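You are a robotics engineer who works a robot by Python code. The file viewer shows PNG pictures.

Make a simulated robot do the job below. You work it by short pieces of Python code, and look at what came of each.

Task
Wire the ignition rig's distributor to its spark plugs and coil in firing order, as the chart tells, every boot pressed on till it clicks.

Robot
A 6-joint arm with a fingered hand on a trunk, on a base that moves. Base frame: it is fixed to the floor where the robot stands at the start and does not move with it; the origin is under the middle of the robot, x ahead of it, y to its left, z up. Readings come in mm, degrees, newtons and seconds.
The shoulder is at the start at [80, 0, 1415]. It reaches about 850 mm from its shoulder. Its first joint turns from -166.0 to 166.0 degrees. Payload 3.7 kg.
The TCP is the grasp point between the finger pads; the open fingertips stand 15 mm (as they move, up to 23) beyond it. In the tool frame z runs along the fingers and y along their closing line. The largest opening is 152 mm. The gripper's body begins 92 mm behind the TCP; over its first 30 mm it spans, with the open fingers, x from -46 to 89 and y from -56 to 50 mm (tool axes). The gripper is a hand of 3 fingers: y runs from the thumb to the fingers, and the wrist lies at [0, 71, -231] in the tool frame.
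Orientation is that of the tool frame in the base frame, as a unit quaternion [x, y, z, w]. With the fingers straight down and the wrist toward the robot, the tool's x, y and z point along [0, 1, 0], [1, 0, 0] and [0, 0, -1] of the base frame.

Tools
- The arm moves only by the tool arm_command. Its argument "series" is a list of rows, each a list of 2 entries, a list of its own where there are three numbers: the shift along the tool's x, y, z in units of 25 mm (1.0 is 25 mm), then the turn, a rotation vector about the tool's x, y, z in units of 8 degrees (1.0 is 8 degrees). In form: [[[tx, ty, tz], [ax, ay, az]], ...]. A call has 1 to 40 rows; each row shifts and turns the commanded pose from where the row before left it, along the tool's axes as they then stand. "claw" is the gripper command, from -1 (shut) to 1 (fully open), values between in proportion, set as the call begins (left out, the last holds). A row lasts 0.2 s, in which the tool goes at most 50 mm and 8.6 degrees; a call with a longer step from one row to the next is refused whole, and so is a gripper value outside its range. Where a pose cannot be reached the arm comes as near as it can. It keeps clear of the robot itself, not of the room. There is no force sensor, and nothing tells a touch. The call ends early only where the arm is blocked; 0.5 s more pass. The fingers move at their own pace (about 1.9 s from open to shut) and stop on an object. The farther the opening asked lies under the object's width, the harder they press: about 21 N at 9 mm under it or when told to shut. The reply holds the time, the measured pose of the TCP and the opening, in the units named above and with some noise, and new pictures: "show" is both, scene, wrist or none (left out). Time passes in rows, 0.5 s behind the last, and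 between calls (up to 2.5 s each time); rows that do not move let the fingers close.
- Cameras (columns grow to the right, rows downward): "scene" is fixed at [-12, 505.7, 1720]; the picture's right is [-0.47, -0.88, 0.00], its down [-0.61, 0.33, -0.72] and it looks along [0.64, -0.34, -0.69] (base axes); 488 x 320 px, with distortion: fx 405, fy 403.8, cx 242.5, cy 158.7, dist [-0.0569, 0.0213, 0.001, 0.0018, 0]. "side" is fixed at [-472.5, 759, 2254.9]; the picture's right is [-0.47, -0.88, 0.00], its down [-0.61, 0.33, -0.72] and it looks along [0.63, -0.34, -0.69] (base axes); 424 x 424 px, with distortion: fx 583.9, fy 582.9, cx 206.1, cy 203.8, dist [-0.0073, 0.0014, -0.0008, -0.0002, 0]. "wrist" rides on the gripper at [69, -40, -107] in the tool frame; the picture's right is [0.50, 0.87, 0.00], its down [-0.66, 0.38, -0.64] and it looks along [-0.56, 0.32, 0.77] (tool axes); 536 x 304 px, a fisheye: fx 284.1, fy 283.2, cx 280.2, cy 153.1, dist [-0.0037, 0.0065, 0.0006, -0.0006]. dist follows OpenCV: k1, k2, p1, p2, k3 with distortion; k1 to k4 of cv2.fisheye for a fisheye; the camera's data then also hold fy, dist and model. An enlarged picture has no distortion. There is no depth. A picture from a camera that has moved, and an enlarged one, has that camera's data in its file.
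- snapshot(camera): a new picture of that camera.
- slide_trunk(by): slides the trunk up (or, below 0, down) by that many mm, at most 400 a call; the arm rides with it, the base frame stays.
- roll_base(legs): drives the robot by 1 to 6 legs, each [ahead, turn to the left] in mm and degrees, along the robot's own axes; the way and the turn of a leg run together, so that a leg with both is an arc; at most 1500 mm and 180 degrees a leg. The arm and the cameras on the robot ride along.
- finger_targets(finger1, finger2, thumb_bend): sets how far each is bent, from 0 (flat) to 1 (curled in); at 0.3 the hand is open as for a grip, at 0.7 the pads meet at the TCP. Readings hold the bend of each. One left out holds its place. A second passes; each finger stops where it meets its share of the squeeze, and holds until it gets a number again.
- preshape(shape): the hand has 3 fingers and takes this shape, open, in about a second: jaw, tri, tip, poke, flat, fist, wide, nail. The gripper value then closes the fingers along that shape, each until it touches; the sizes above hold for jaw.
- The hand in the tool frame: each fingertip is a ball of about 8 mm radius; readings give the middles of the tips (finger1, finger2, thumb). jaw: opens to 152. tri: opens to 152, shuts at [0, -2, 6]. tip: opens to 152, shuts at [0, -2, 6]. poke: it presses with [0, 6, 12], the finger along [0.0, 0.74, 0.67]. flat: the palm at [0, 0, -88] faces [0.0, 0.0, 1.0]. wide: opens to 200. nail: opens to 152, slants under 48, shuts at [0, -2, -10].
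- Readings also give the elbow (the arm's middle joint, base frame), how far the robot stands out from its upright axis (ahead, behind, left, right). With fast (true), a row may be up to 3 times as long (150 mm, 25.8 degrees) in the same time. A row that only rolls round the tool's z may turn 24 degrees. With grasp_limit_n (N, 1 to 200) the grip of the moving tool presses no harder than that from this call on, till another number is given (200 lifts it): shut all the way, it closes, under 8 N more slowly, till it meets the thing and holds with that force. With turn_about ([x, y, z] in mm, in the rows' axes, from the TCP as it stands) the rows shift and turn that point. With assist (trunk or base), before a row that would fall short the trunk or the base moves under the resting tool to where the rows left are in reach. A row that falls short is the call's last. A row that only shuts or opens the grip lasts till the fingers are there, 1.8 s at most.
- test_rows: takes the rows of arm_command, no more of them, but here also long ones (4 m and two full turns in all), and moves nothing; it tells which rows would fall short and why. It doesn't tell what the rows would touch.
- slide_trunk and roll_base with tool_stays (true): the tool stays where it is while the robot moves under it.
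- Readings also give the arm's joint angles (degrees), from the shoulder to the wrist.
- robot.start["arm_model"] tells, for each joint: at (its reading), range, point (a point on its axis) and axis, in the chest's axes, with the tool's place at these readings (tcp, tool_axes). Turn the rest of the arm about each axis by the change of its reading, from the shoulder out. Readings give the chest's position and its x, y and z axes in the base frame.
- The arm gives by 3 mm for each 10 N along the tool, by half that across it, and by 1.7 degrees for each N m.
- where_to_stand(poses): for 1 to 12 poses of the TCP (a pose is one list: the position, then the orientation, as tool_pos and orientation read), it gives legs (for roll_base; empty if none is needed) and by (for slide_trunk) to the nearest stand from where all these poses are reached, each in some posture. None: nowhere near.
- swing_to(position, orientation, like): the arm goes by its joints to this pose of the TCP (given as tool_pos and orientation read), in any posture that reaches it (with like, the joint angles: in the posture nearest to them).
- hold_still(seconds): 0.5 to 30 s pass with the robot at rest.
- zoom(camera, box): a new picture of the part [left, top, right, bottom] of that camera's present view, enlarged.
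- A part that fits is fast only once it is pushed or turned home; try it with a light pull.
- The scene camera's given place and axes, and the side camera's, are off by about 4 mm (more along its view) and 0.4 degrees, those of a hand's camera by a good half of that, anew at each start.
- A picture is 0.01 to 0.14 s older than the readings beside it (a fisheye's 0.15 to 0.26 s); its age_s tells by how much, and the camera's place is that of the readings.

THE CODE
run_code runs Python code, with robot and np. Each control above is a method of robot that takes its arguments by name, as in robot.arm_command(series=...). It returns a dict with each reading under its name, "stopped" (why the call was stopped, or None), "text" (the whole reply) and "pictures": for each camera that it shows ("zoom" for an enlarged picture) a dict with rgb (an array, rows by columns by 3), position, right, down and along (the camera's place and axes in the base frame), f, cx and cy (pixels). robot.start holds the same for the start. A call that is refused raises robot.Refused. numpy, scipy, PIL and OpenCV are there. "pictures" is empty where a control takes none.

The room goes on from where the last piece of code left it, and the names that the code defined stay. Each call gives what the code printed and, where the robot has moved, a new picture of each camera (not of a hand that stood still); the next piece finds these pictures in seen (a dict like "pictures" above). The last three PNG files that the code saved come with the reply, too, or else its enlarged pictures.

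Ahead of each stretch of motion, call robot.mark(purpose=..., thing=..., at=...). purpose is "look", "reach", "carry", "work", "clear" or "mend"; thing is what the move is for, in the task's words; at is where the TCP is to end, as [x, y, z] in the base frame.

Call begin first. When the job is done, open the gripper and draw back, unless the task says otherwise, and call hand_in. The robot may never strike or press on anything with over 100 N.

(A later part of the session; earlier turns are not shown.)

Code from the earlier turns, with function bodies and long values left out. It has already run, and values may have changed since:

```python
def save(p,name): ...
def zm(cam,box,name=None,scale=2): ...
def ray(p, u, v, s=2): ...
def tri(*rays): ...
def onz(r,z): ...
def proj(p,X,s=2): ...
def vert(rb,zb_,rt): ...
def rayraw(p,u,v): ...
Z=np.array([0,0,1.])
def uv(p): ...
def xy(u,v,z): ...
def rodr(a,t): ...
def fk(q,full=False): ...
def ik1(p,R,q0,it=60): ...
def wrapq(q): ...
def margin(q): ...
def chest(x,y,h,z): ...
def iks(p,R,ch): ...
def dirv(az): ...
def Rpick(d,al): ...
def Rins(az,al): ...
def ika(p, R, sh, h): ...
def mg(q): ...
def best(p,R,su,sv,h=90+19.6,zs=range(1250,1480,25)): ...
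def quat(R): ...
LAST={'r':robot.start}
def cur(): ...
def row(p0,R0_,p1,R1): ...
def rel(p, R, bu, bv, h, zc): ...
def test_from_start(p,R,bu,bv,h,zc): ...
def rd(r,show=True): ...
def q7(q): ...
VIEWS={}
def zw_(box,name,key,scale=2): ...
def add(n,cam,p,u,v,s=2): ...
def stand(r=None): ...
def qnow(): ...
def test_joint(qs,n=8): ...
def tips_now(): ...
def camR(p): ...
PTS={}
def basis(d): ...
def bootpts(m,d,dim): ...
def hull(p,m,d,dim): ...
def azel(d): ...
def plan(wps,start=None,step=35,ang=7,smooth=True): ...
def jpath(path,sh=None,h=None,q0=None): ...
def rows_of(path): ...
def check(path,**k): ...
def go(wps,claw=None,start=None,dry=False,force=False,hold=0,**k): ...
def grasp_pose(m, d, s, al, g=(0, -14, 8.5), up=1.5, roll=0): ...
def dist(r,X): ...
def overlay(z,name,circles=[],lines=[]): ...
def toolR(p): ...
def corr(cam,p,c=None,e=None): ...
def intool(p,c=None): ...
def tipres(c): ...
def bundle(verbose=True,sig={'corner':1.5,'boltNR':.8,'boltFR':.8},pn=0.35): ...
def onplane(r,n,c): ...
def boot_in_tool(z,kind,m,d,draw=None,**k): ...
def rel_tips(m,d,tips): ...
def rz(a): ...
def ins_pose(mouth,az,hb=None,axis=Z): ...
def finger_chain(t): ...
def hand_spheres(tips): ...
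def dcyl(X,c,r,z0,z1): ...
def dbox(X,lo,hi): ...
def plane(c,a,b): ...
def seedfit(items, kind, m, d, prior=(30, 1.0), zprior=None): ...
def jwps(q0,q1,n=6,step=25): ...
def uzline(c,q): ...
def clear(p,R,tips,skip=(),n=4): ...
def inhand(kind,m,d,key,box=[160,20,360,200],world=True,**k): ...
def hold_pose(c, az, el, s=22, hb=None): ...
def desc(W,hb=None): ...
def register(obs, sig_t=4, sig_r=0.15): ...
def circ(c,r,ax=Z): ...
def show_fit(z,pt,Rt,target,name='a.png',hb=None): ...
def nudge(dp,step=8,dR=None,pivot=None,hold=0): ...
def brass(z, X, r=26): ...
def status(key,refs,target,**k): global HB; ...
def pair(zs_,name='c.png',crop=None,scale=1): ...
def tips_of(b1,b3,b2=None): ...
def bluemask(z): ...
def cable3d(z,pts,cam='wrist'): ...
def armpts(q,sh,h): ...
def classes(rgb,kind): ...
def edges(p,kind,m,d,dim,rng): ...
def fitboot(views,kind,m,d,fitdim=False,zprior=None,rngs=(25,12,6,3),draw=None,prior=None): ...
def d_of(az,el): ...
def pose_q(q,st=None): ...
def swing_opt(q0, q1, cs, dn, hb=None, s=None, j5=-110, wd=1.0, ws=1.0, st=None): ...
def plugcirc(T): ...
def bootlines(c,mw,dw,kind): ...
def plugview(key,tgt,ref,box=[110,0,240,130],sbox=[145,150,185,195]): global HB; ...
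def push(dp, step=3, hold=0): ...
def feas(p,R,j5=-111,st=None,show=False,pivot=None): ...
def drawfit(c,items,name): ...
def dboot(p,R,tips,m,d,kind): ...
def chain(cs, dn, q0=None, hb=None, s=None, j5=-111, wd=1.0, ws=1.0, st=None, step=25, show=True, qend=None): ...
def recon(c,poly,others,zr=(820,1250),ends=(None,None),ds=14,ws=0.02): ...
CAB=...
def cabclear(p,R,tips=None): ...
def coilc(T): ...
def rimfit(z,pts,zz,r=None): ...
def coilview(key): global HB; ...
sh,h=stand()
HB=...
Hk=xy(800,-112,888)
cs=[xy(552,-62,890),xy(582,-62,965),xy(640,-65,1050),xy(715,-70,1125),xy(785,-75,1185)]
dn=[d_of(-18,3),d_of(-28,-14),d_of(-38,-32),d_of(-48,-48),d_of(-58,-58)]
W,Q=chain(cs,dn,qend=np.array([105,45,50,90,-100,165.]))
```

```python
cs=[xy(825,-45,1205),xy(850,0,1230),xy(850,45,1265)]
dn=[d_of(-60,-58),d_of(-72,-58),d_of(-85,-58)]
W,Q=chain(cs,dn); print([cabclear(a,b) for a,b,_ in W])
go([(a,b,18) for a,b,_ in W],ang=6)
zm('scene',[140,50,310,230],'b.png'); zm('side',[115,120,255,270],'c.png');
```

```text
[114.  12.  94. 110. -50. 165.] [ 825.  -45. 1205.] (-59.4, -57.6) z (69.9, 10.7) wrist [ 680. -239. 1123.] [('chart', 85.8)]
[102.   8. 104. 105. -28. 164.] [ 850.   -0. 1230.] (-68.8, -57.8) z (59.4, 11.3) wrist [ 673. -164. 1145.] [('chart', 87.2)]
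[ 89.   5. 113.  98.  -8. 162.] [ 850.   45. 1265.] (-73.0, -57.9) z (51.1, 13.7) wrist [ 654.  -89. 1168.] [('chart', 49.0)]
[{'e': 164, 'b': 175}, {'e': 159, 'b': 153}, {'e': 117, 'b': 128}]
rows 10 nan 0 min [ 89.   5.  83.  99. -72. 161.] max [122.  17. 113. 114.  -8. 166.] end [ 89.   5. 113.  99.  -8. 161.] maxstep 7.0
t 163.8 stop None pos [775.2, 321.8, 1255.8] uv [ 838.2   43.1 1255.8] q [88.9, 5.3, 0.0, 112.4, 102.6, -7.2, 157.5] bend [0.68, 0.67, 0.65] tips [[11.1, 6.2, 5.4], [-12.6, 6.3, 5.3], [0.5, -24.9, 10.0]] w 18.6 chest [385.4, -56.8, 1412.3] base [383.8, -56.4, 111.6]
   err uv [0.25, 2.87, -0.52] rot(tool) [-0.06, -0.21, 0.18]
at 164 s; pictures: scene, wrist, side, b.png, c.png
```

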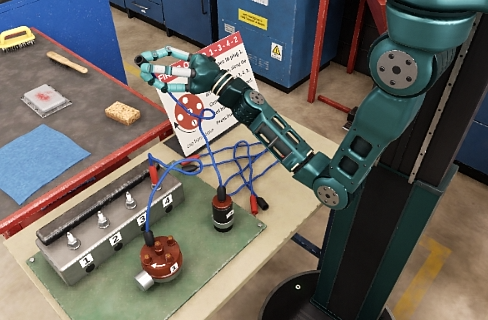

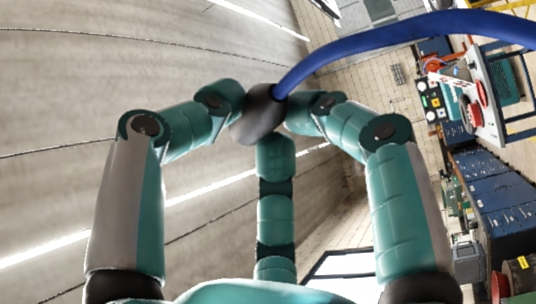

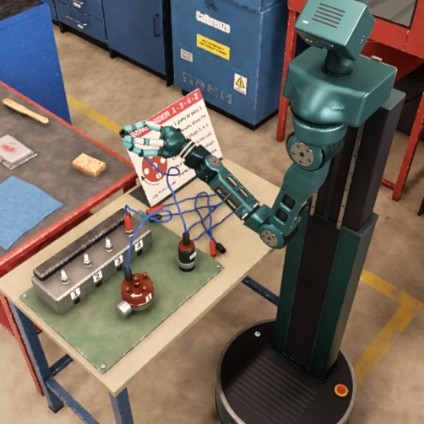

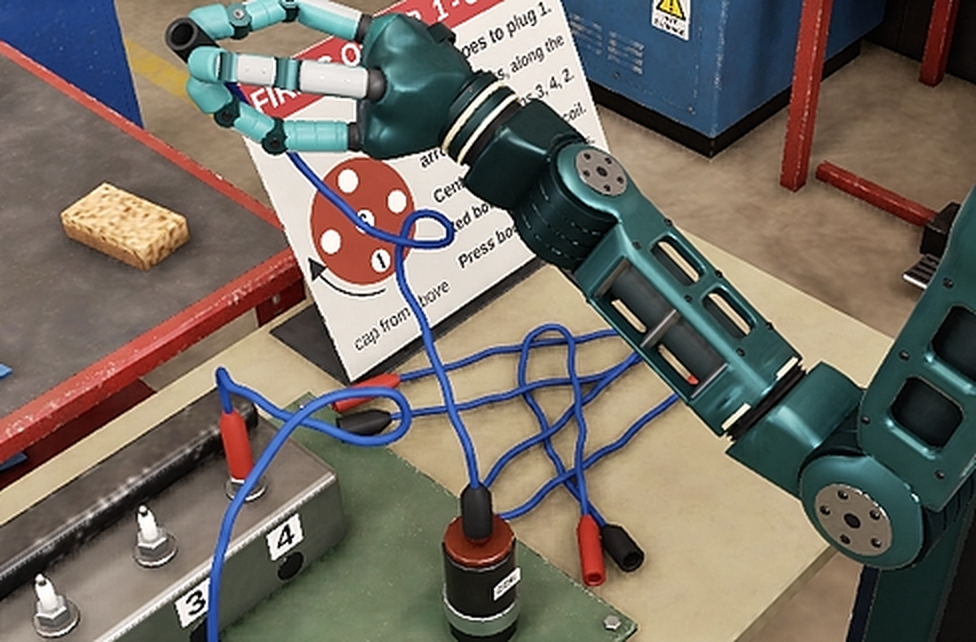

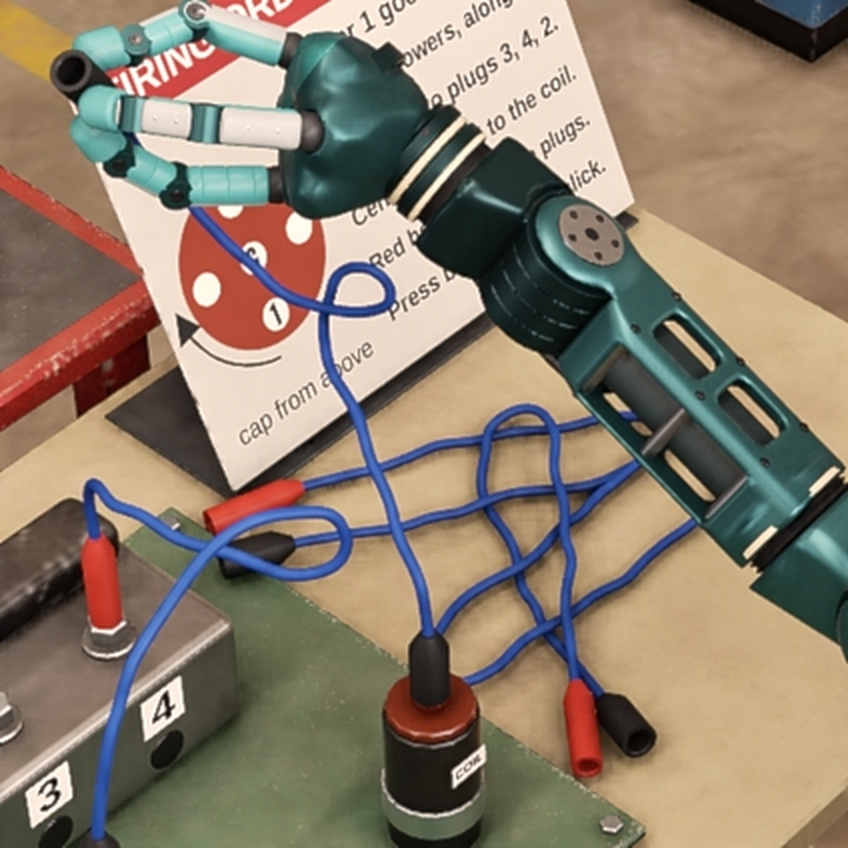

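```python
CAB.pop('b',None)
for az in (-5,0,5,10):
    pi_,Ri=ins_pose(PTS['TC']-Z*21,az); q=ika(pi_,Ri,sh,h); print(az,q[0].round(),clear(pi_,Ri,LAST['r']['fingertips'],skip=('TC',)),cabclear(pi_,Ri))
ph,Rh=ins_pose(PTS['TC']+Z*22,2); q1=ika(ph,Rh,sh,h)[0]
cs=[xy(805,85,1240),xy(750,130,1205),xy(698,175,1160),xy(660,205,1105),xy(648,217,1045)]
dn=[d_of(-68,-38),d_of(-62,-12),d_of(-55,18),d_of(-48,46),d_of(-40,72)]
W=swing_opt(qnow(),q1,cs,dn,j5=-111)
path=go(W,dry=True); print([(list(clear(a,b,LAST['r']['fingertips'],n=1).items())[0],cabclear(a,b)['e']) for a,b in path])
```

```text
-5 [ 23.  -2.  99. 135.  41. -20.] {'T1': 1.6, 'T2': 11.1, 'T3': 13.6, 'cap': 15.9} {'e': 26}
0 [ 26.  -5. 102. -37. -36. 151.] {'T1': 4.4, 'T2': 9.3, 'T3': 13.9, 'cap': 15.9} {'e': 25}
5 [ 29.  -7. 104. -26. -32. 138.] {'T1': 7.1, 'T2': 7.6, 'T3': 14.2, 'cap': 15.9} {'e': 24}
10 [ 33.  -9. 106. -11. -29. 122.] {'T2': 5.9, 'T1': 9.9, 'T3': 14.5, 'cap': 15.9} {'e': 23}
[ 89.   1. 120.  88. -19. 154.] [ 804.   85. 1240.] (-71.0, -35.4) wrist [ 624.  -86. 1178.] [('chart', 49.0)]
[ 83.  -3. 130.  71. -32. 148.] [ 750.  131. 1205.] (-67.9, -9.6) wrist [ 586.  -65. 1199.] [('chart', 44.0)]
[ 71.  -6. 137.  50. -43. 142.] [ 698.  176. 1160.] (-63.0, 17.9) wrist [ 546.  -22. 1216.] [('chart', 44.0)]
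[ 53.  -7. 138.  26. -48. 137.] [ 660.  205. 1105.] (-57.2, 43.1) wrist [ 506.   31. 1212.] [('chart', 44.0)]
[ 37.  -8. 129.  -1. -47. 135.] [ 649.  217. 1044.] (-52.2, 66.4) wrist [ 473.   86. 1176.] [('chart', 44.0)]
[ 27.  -5. 112. -27. -42. 139.] [663. 223. 991.] (-94.5, 90.0) wrist [ 454.  137. 1110.] [('TC', 27.3)]
rows 22 nan 0 min [ 27.  -8. 112. -27. -48. 135.] max [ 89.   5. 138. 101.  -7. 159.] end [ 27.  -5. 112. -27. -42. 139.] maxstep 8.0
[(('chart', 49.0), 114), (('chart', 49.0), 117), (('chart', 49.0), 121), (('chart', 49.0), 124), (('chart', 49.0), 123), (('chart', 49.0), 117), (('chart', 49.0), 109), (('chart', 44.0), 102), (('chart', 44.0), 91), (('chart', 44.0), 78), (('chart', 44.0), 64), (('chart', 44.0), 53), (('chart', 44.0), 42), (('chart', 44.0), 31), (('chart', 44.0), 24), (('chart', 44.0), 21), (('chart', 44.0), 20), (('chart', 44.0), 21), (('chart', 44.0), 26), (('chart', 44.0), 33), (('chart', 44.0), 38), (('TC', 42.8), 39), (('TC', 27.3), 35)]
at 164 s; pictures: scene, wrist, side
```

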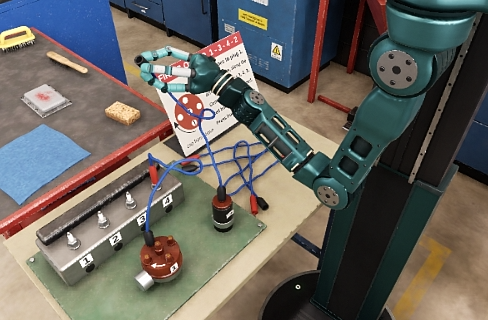

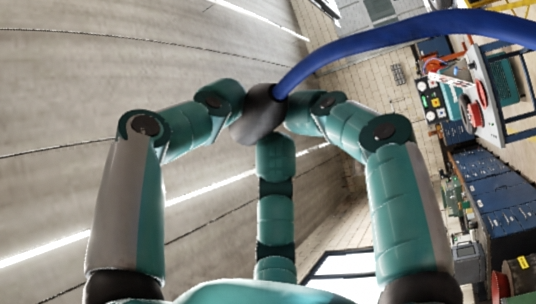

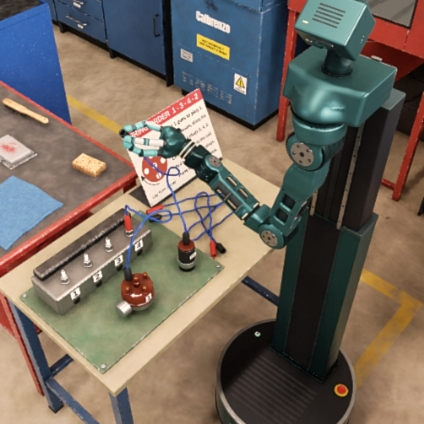

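```python
go([(a,b,22) for a,b,_ in W[:4]],ang=6)
zm('scene',[110,90,290,290],'b.png'); zm('side',[95,150,235,310],'c.png')
mt2,dt2=inhand('k',HB['m'],HB['d'],'w80',world=False,rngs=(10,6,3))
```

```text
rows 18 nan 0 min [ 53.  -8. 113.  26. -48. 137.] max [ 89.   5. 138. 101.  -7. 159.] end [ 53.  -8. 138.  26. -48. 137.] maxstep 6.0
t 167.8 stop None pos [550.9, 399.8, 1108.0] uv [ 653.1  191.8 1108. ] q [52.6, -7.6, 0.0, 137.7, 25.0, -47.9, 136.6] bend [0.68, 0.67, 0.65] tips [[11.1, 6.2, 5.4], [-12.6, 6.3, 5.3], [0.5, -24.9, 10.0]] w 18.6 chest [385.5, -57.2, 1412.3] base [383.8, -56.4, 111.6]
   err uv [0.28, -0.21, -0.25] rot(tool) [-0.21, 0.18, -0.28]
tool mouth [-20.7  -7.6  24.6] dir [0.854, -0.038, -0.52] lean 31.3 yaw -2.6 [(58, 19)] 0.17 | world [ 652.5  218.4 1088.4] (-58.8, 45.5)
tips (station, distance, depth) [[36.6, 15.3, 0.1], [16.4, 19.1, -12.3], [26.3, 16.3, -1.5]]
at 168 s; pictures: scene, wrist, side, b.png, c.png, a.png
```

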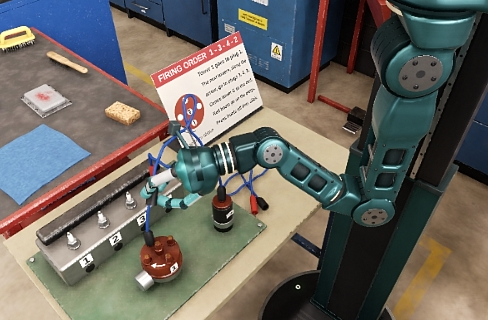

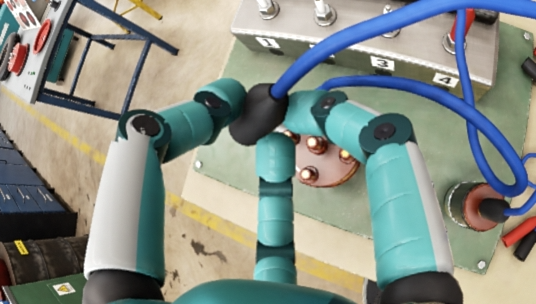

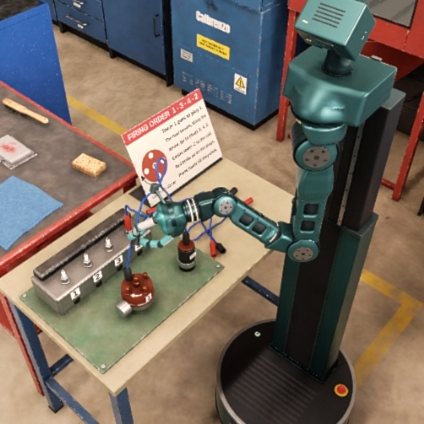

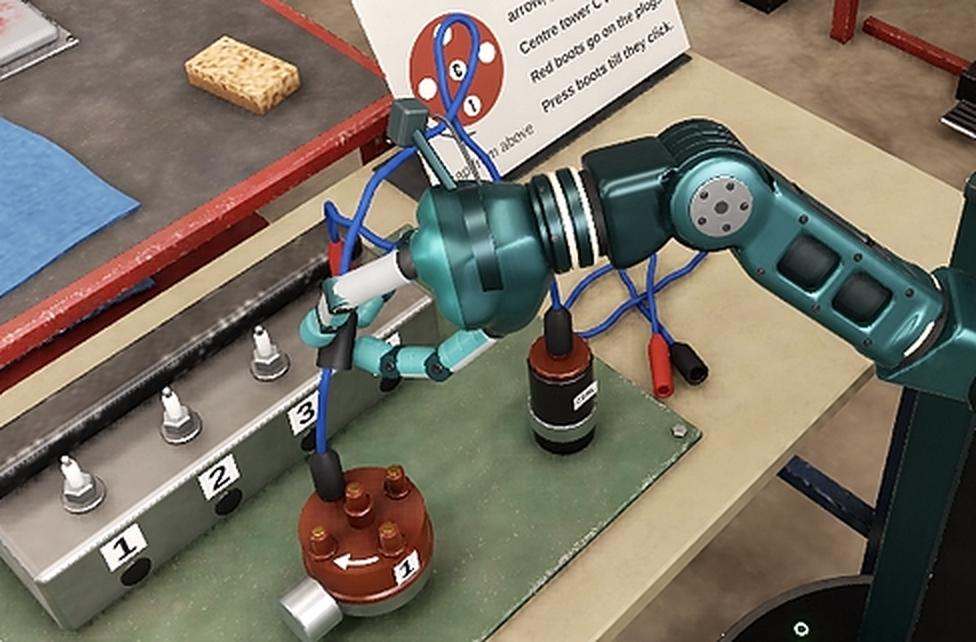

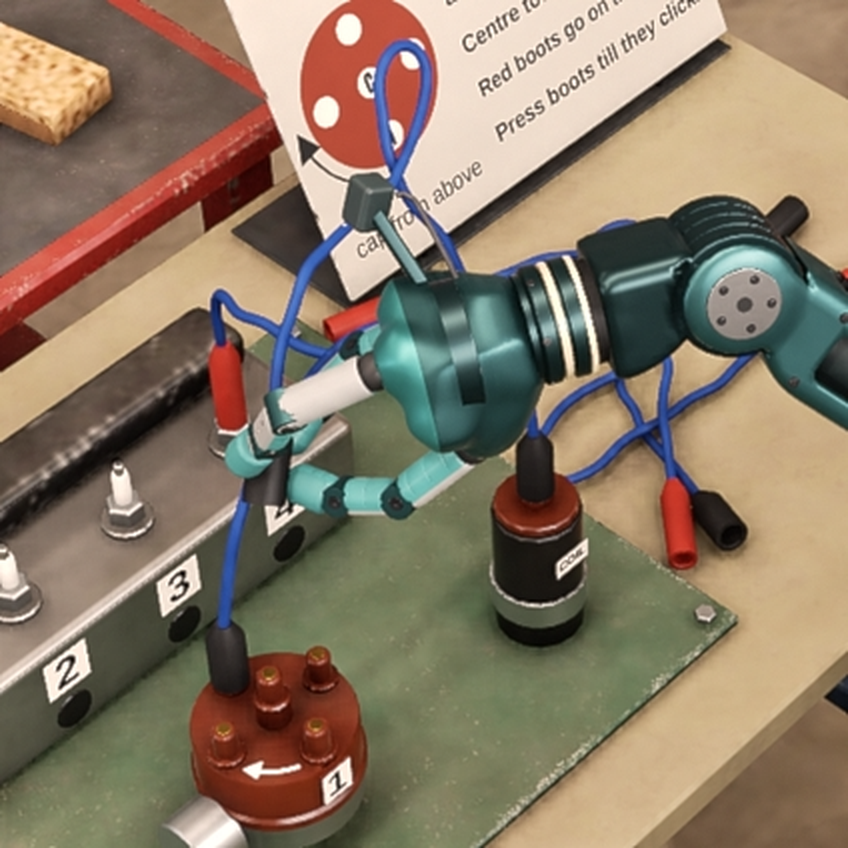

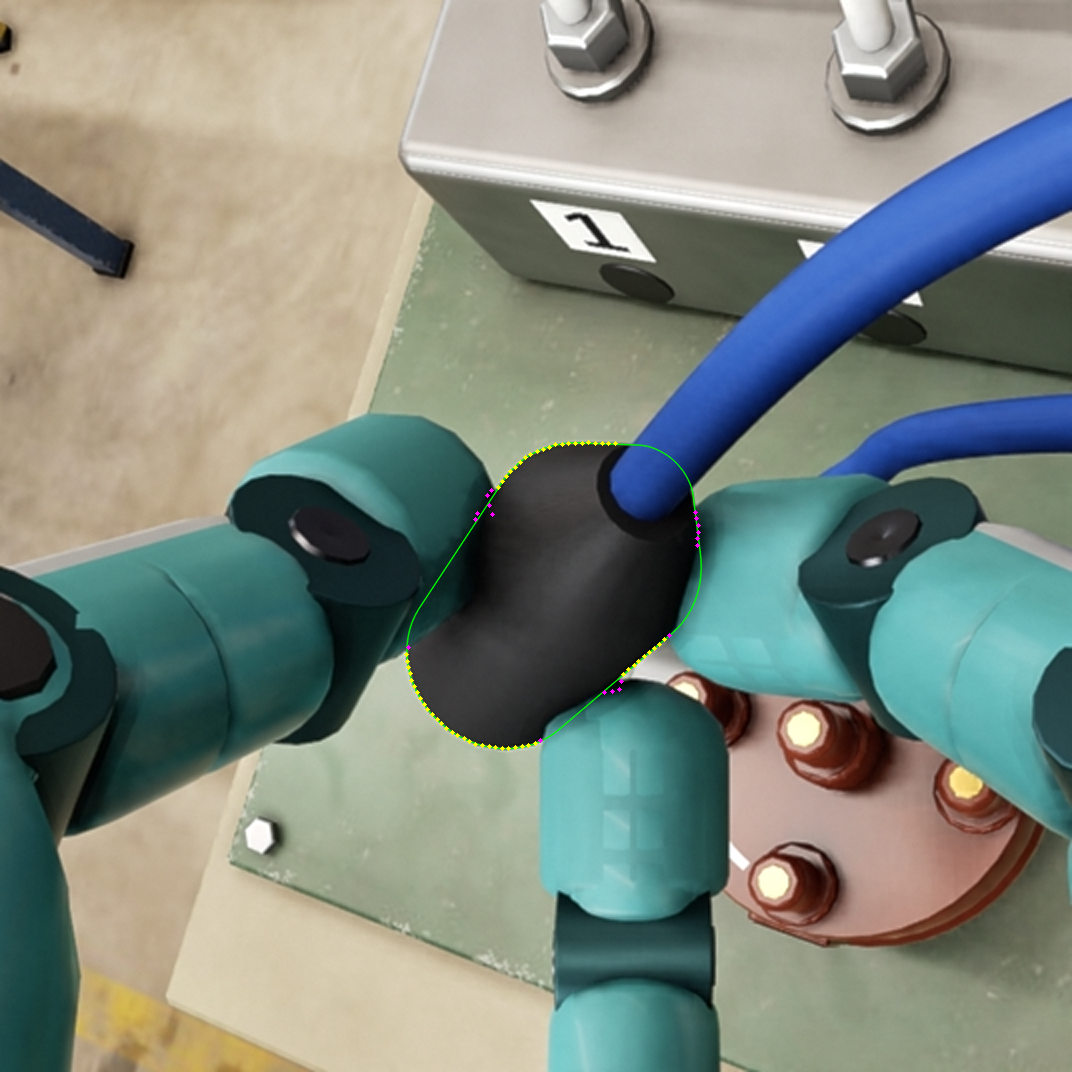

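```python
HB={'m':mt2,'d':dt2,'kind':'k'}
ph,Rh=ins_pose(PTS['TC']+Z*18,3); q1=ika(ph,Rh,sh,h)[0]
W=swing_opt(qnow(),q1,[xy(650,216,1042)],[d_of(-45,70)])
go([(a,b,16) for a,b,_ in W],ang=6)
mt2,dt2=inhand('k',HB['m'],HB['d'],'w81',world=False,rngs=(10,6,3)); HB={'m':mt2,'d':dt2,'kind':'k'}
z=VIEWS['w81']; c=corr('wrist',z)
overlay(c,'b.png',[],[circ(PTS[n],4) for n in ('T1','T2','T3','TC')])
print({n:proj(c,PTS[n]).round() for n in ('T1','T2','T3','TC')})
zs=zm('scene',[135,205,190,270],'c.png')
```

```text
[ 38.  -8. 129.   1. -46. 136.] [ 651.  217. 1041.] (-55.7, 66.4) wrist [ 477.   83. 1172.] [('chart', 44.0)]
[ 28.  -5. 112. -24. -42. 137.] [663. 223. 987.] (-96.2, 90.0) wrist [ 458.  133. 1112.] [('TC', 24.3)]
rows 8 nan 0 min [ 28.  -8. 112. -24. -48. 135.] max [ 53.  -5. 138.  25. -42. 138.] end [ 28.  -5. 112. -24. -42. 138.] maxstep 6.0
t 170.1 stop None pos [541.7, 421.0, 994.9] uv [651.5 214.9 994.9] q [28.1, -5.5, 0.0, 112.2, -24.1, -41.7, 138.3] bend [0.68, 0.67, 0.65] tips [[11.1, 6.2, 5.4], [-12.6, 6.3, 5.3], [0.5, -24.9, 10.0]] w 18.6 chest [385.7, -56.8, 1412.3] base [383.8, -56.4, 111.6]
   err uv [-1.28, 0.94, 0.09] rot(tool) [0.24, 0.06, 0.33]
tool mouth [-18.1  -8.4  20.9] dir [0.884, -0.021, -0.468] lean 27.9 yaw -1.4 [(41, 15)] 0.26 | world [659.7 224.7 969. ] (-20.6, 86.3)
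tips (station, distance, depth) [[32.7, 15.3, -0.0], [11.8, 18.7, -11.2], [21.9, 16.0, -0.9]]
{'T1': array([384., 961.]), 'T2': array([682., 828.]), 'T3': array([237., 633.]), 'TC': array([499., 703.])}
at 170 s; pictures: scene, wrist, side, a.png, b.png, c.png
```

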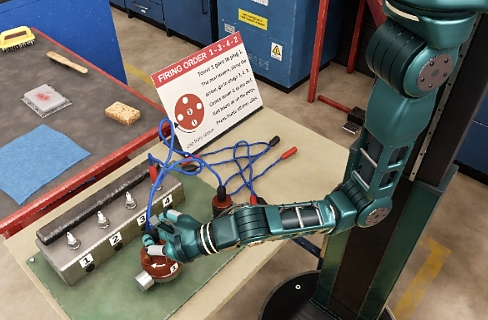

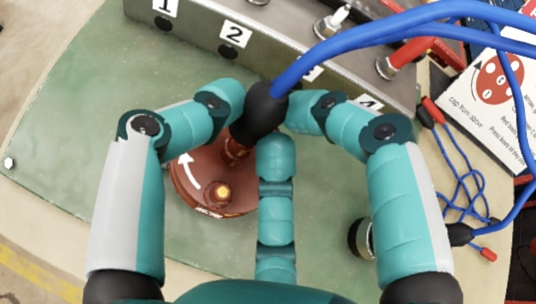

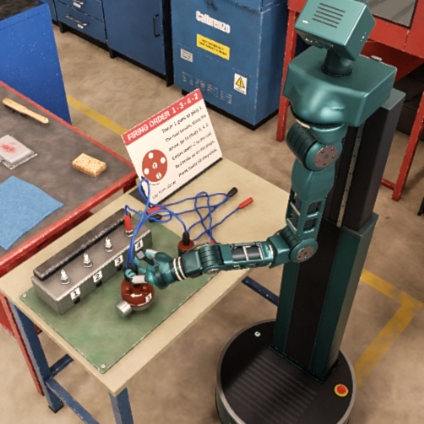

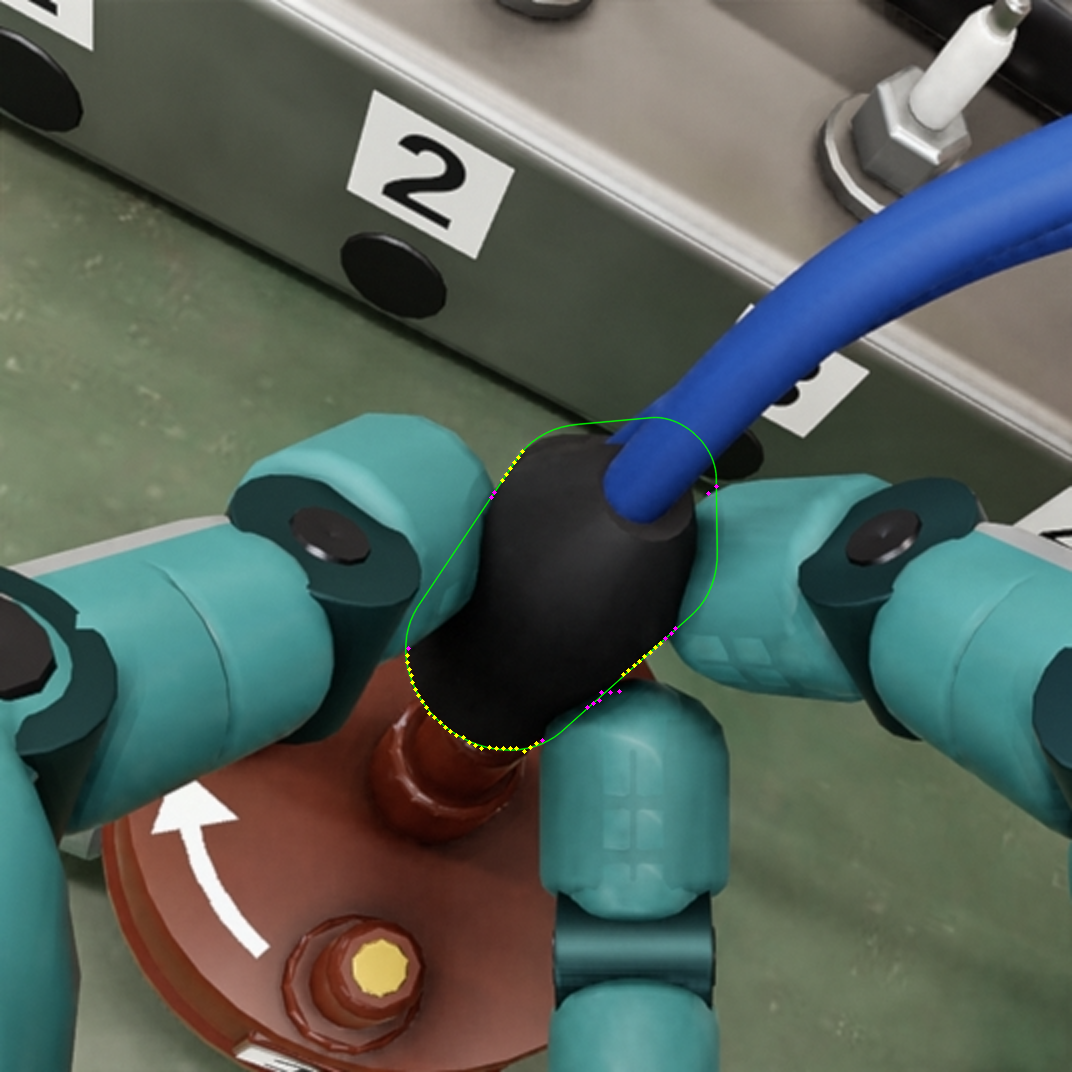

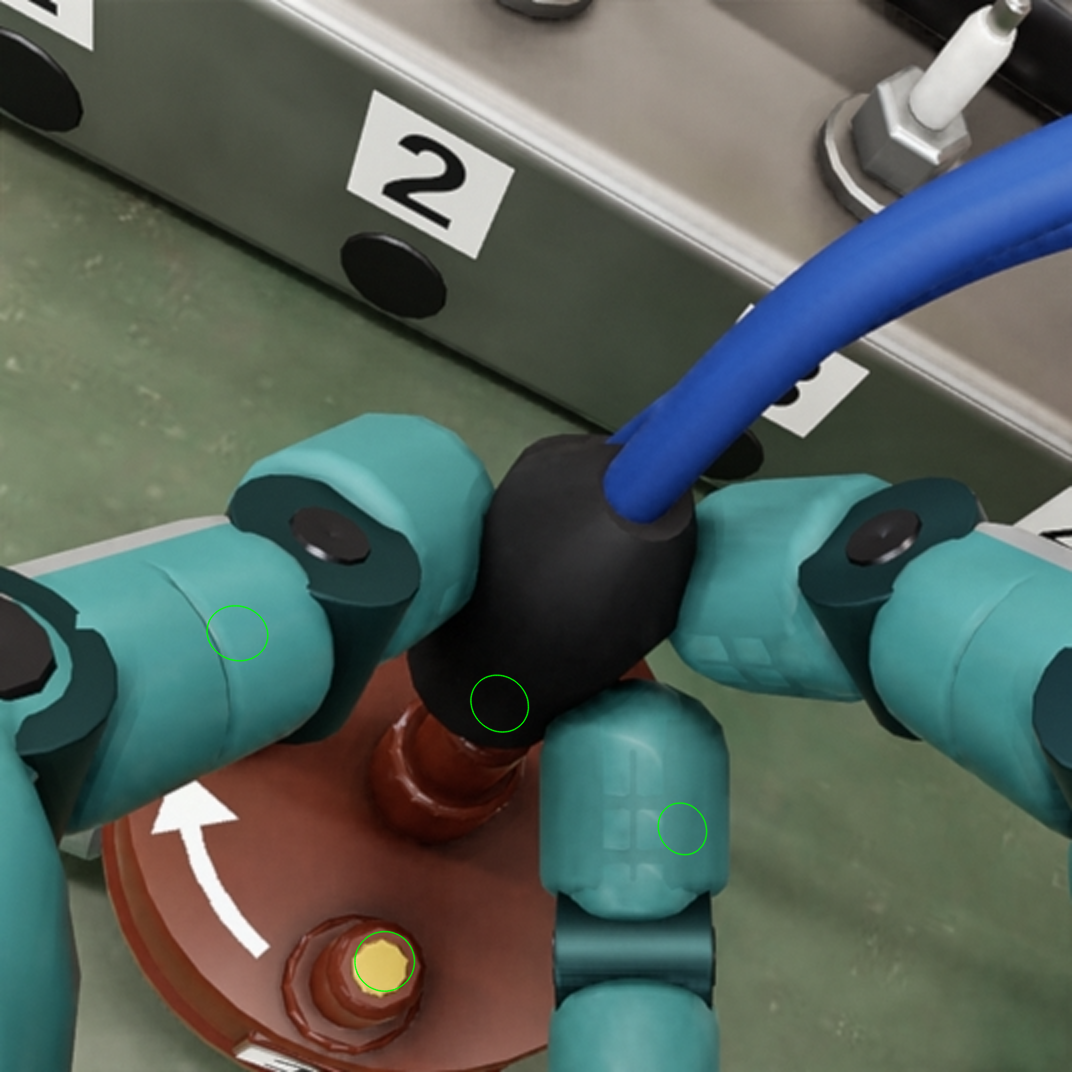

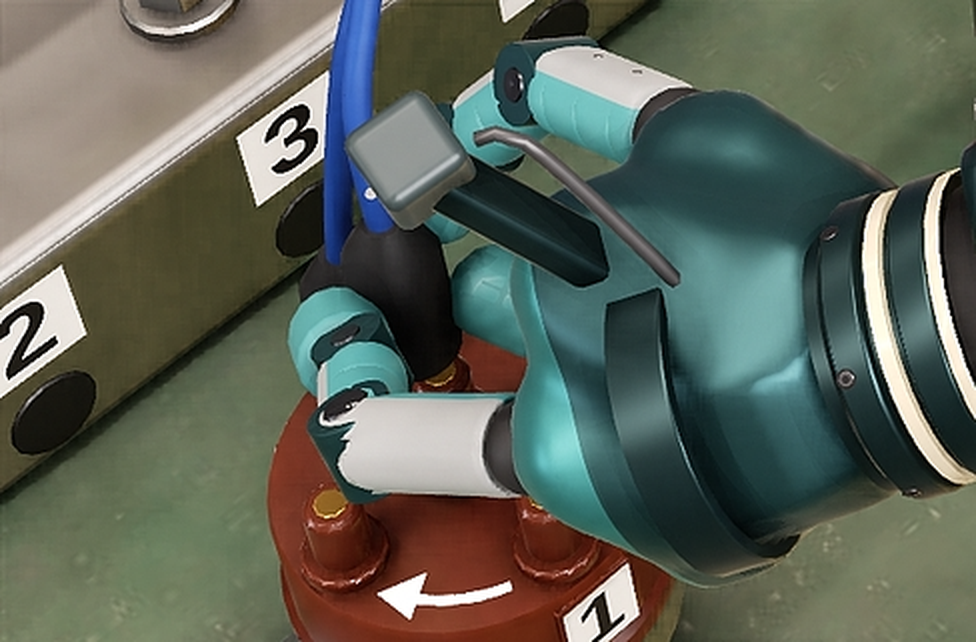

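```python
z=VIEWS['w81']; zt=intool(z)
m2,d2,e=seedfit([(zt,[(408,660),(420,700),(455,735),(500,749),(540,741),(620,678),(668,638),(696,560),(500,482),(525,449),(560,441)],(648,492),None)],'k',np.array([-20.7,-7.6,24.6]),np.array([0.854,-0.038,-0.52]),prior=(2,0.1))
print(m2,d2.round(3),e)
HB={'m':(m2+np.array([-20.7,-7.6,24.6]))/2,'d':(d2+np.array([0.854,-0.038,-0.52]))/2,'kind':'k'}; HB['d']/=np.linalg.norm(HB['d'])
z2=zw_([290,0,400,60],'b.png','w81b'); print(proj(corr('wrist',z2),PTS['P3']))
pt,Rt=register([(z,'T1',*brass(z,PTS['T1'])[0])])
off=show_fit(z,pt,Rt,'TC','a.png')
p,R=cur(); overlay(corr('scene',zs),'c.png',[],[circ(PTS[n],4) for n in ('T1','T3','TC')]+bootlines(None,pt+Rt@HB['m'],Rt@HB['d'],'k'))
```

```text
[-20.   -7.9  23.7] [ 0.9 -0.  -0.5] 1.09
[550.3 311. ]
reg shift uv [1.56, -0.63, 0.38] rot [-0.0, -0.0, 0.0] res [0.01]
mouth - top (uv): [-0.52, 4.12, 17.28] axis tilt uv (deg) [-0.2, -0.4]
at 170 s; pictures: b.png, a.png, c.png
```

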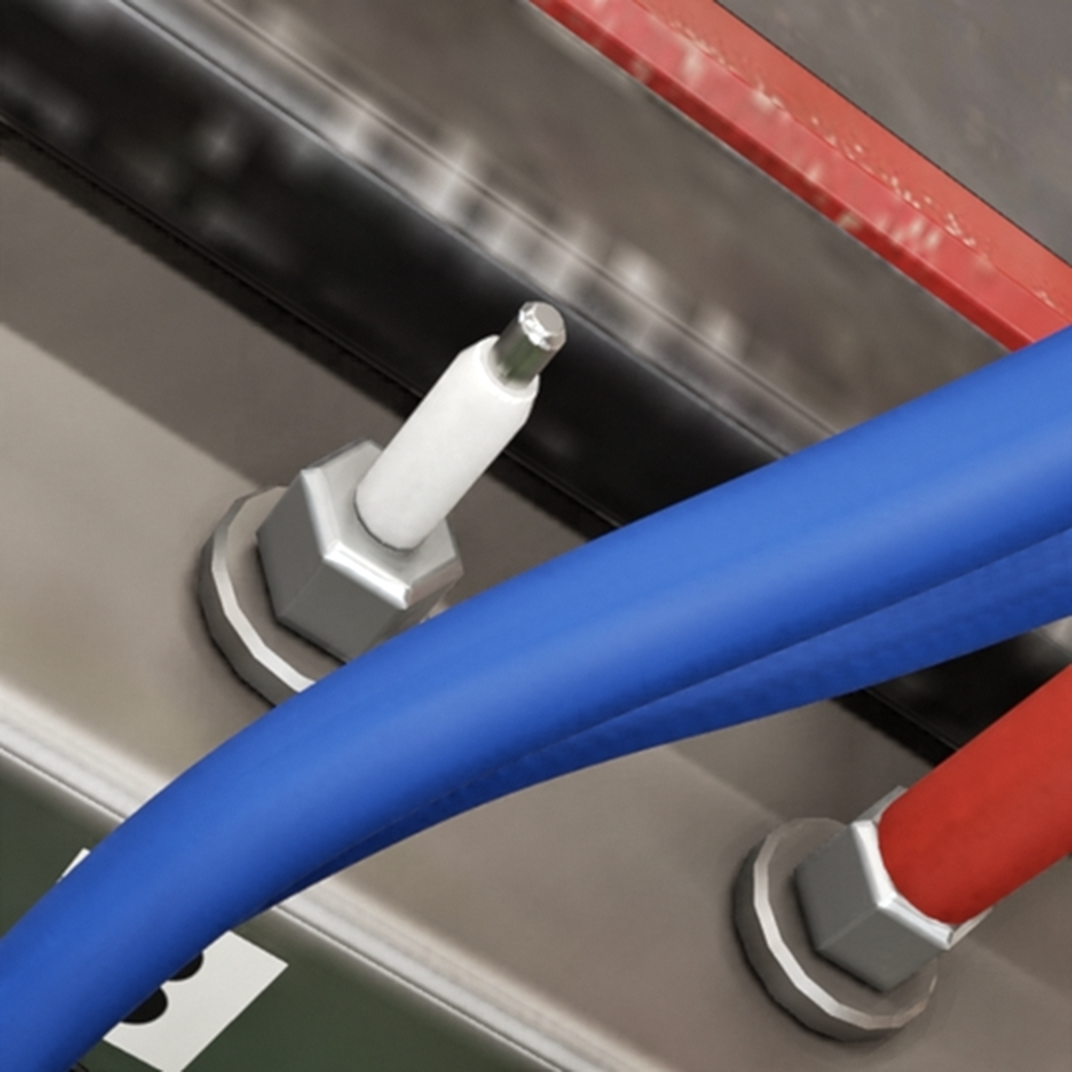

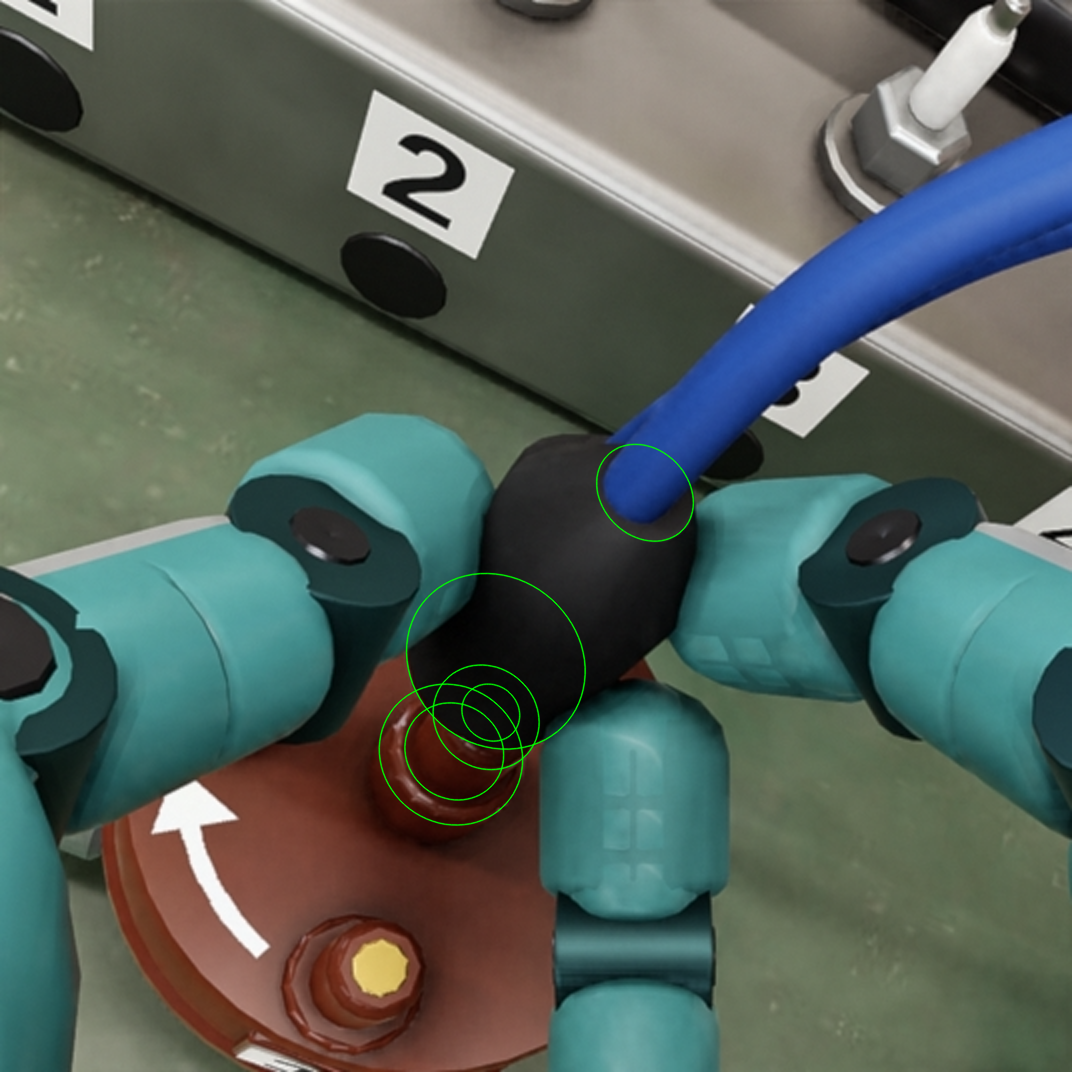

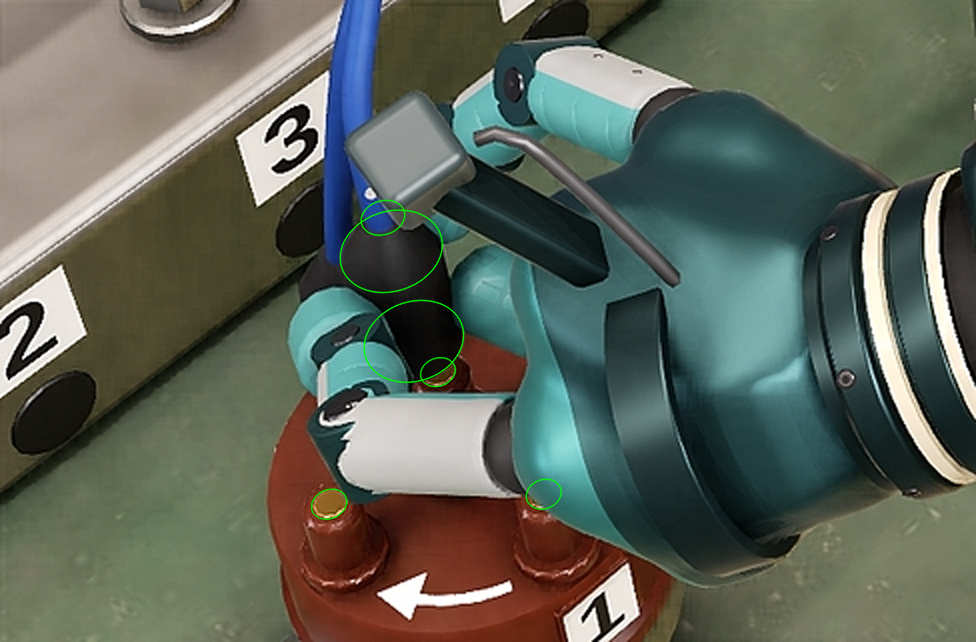

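```python
pt,Rt=register([(z,'T1',*brass(z,PTS['T1'])[0]),(z2,'P3',544,320)]); off=show_fit(z,pt,Rt,'TC','a.png')
p,R=cur(); go([(p-off+Z*9,R,5),(p-off+Z*4,R,5)])
def towerview(key,tgt,refs,sbox=[135,205,190,270],fit=False,extra=()):
    global HB
    z=zw_([160,20,360,200],None,key)
    if fit:
        m,d=inhand(HB['kind'],HB['m'],HB['d'],key,world=False,rngs=(5,3),prior=(1.0,0.03)); HB={'m':m,'d':d,'kind':HB['kind']}; z=VIEWS[key]
    pt,Rt=register([(z,n,*brass(z,PTS[n])[0]) for n in refs]+list(extra),sig_t=2.5); off=show_fit(z,pt,Rt,tgt,'b.png')
    s=zm('scene',sbox,None); overlay(corr('scene',s),'c.png',[],[circ(PTS[n],4) for n in ('T1','T2','T3','TC')]+bootlines(None,pt+Rt@HB['m'],Rt@HB['d'],'k'))
    return off
off=towerview('w82','TC',['T1'])
```

```text
reg shift uv [1.63, -0.6, 0.11] rot [-0.01, 0.0, 0.05] res [0.04, 0.04]
mouth - top (uv): [-0.46, 4.16, 17.01] axis tilt uv (deg) [-0.2, -0.4]
rows 3 nan 0 min [ 28.  -6. 110. -25. -42. 138.] max [ 29.  -6. 112. -24. -39. 139.] end [ 29.  -6. 110. -25. -39. 139.] maxstep 1.0
t 171.1 stop None pos [545.1, 417.5, 981.4] uv [653.6 210.5 981.4] q [28.9, -6.2, 0.0, 110.2, -24.2, -39.4, 138.5] bend [0.68, 0.67, 0.65] tips [[11.1, 6.2, 5.4], [-12.6, 6.3, 5.3], [0.5, -24.9, 10.0]] w 18.6 chest [385.7, -57.2, 1412.3] base [383.8, -56.4, 111.6]
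   err uv [1.57, -0.28, -0.49] rot(tool) [-0.39, -0.17, -0.45]
reg shift uv [0.69, -0.95, 0.26] rot [-0.0, -0.0, 0.0] res [0.01]
mouth - top (uv): [0.51, -0.96, 3.51] axis tilt uv (deg) [0.1, 0.3]
at 171 s; pictures: scene, wrist, side, a.png, b.png, c.png
```

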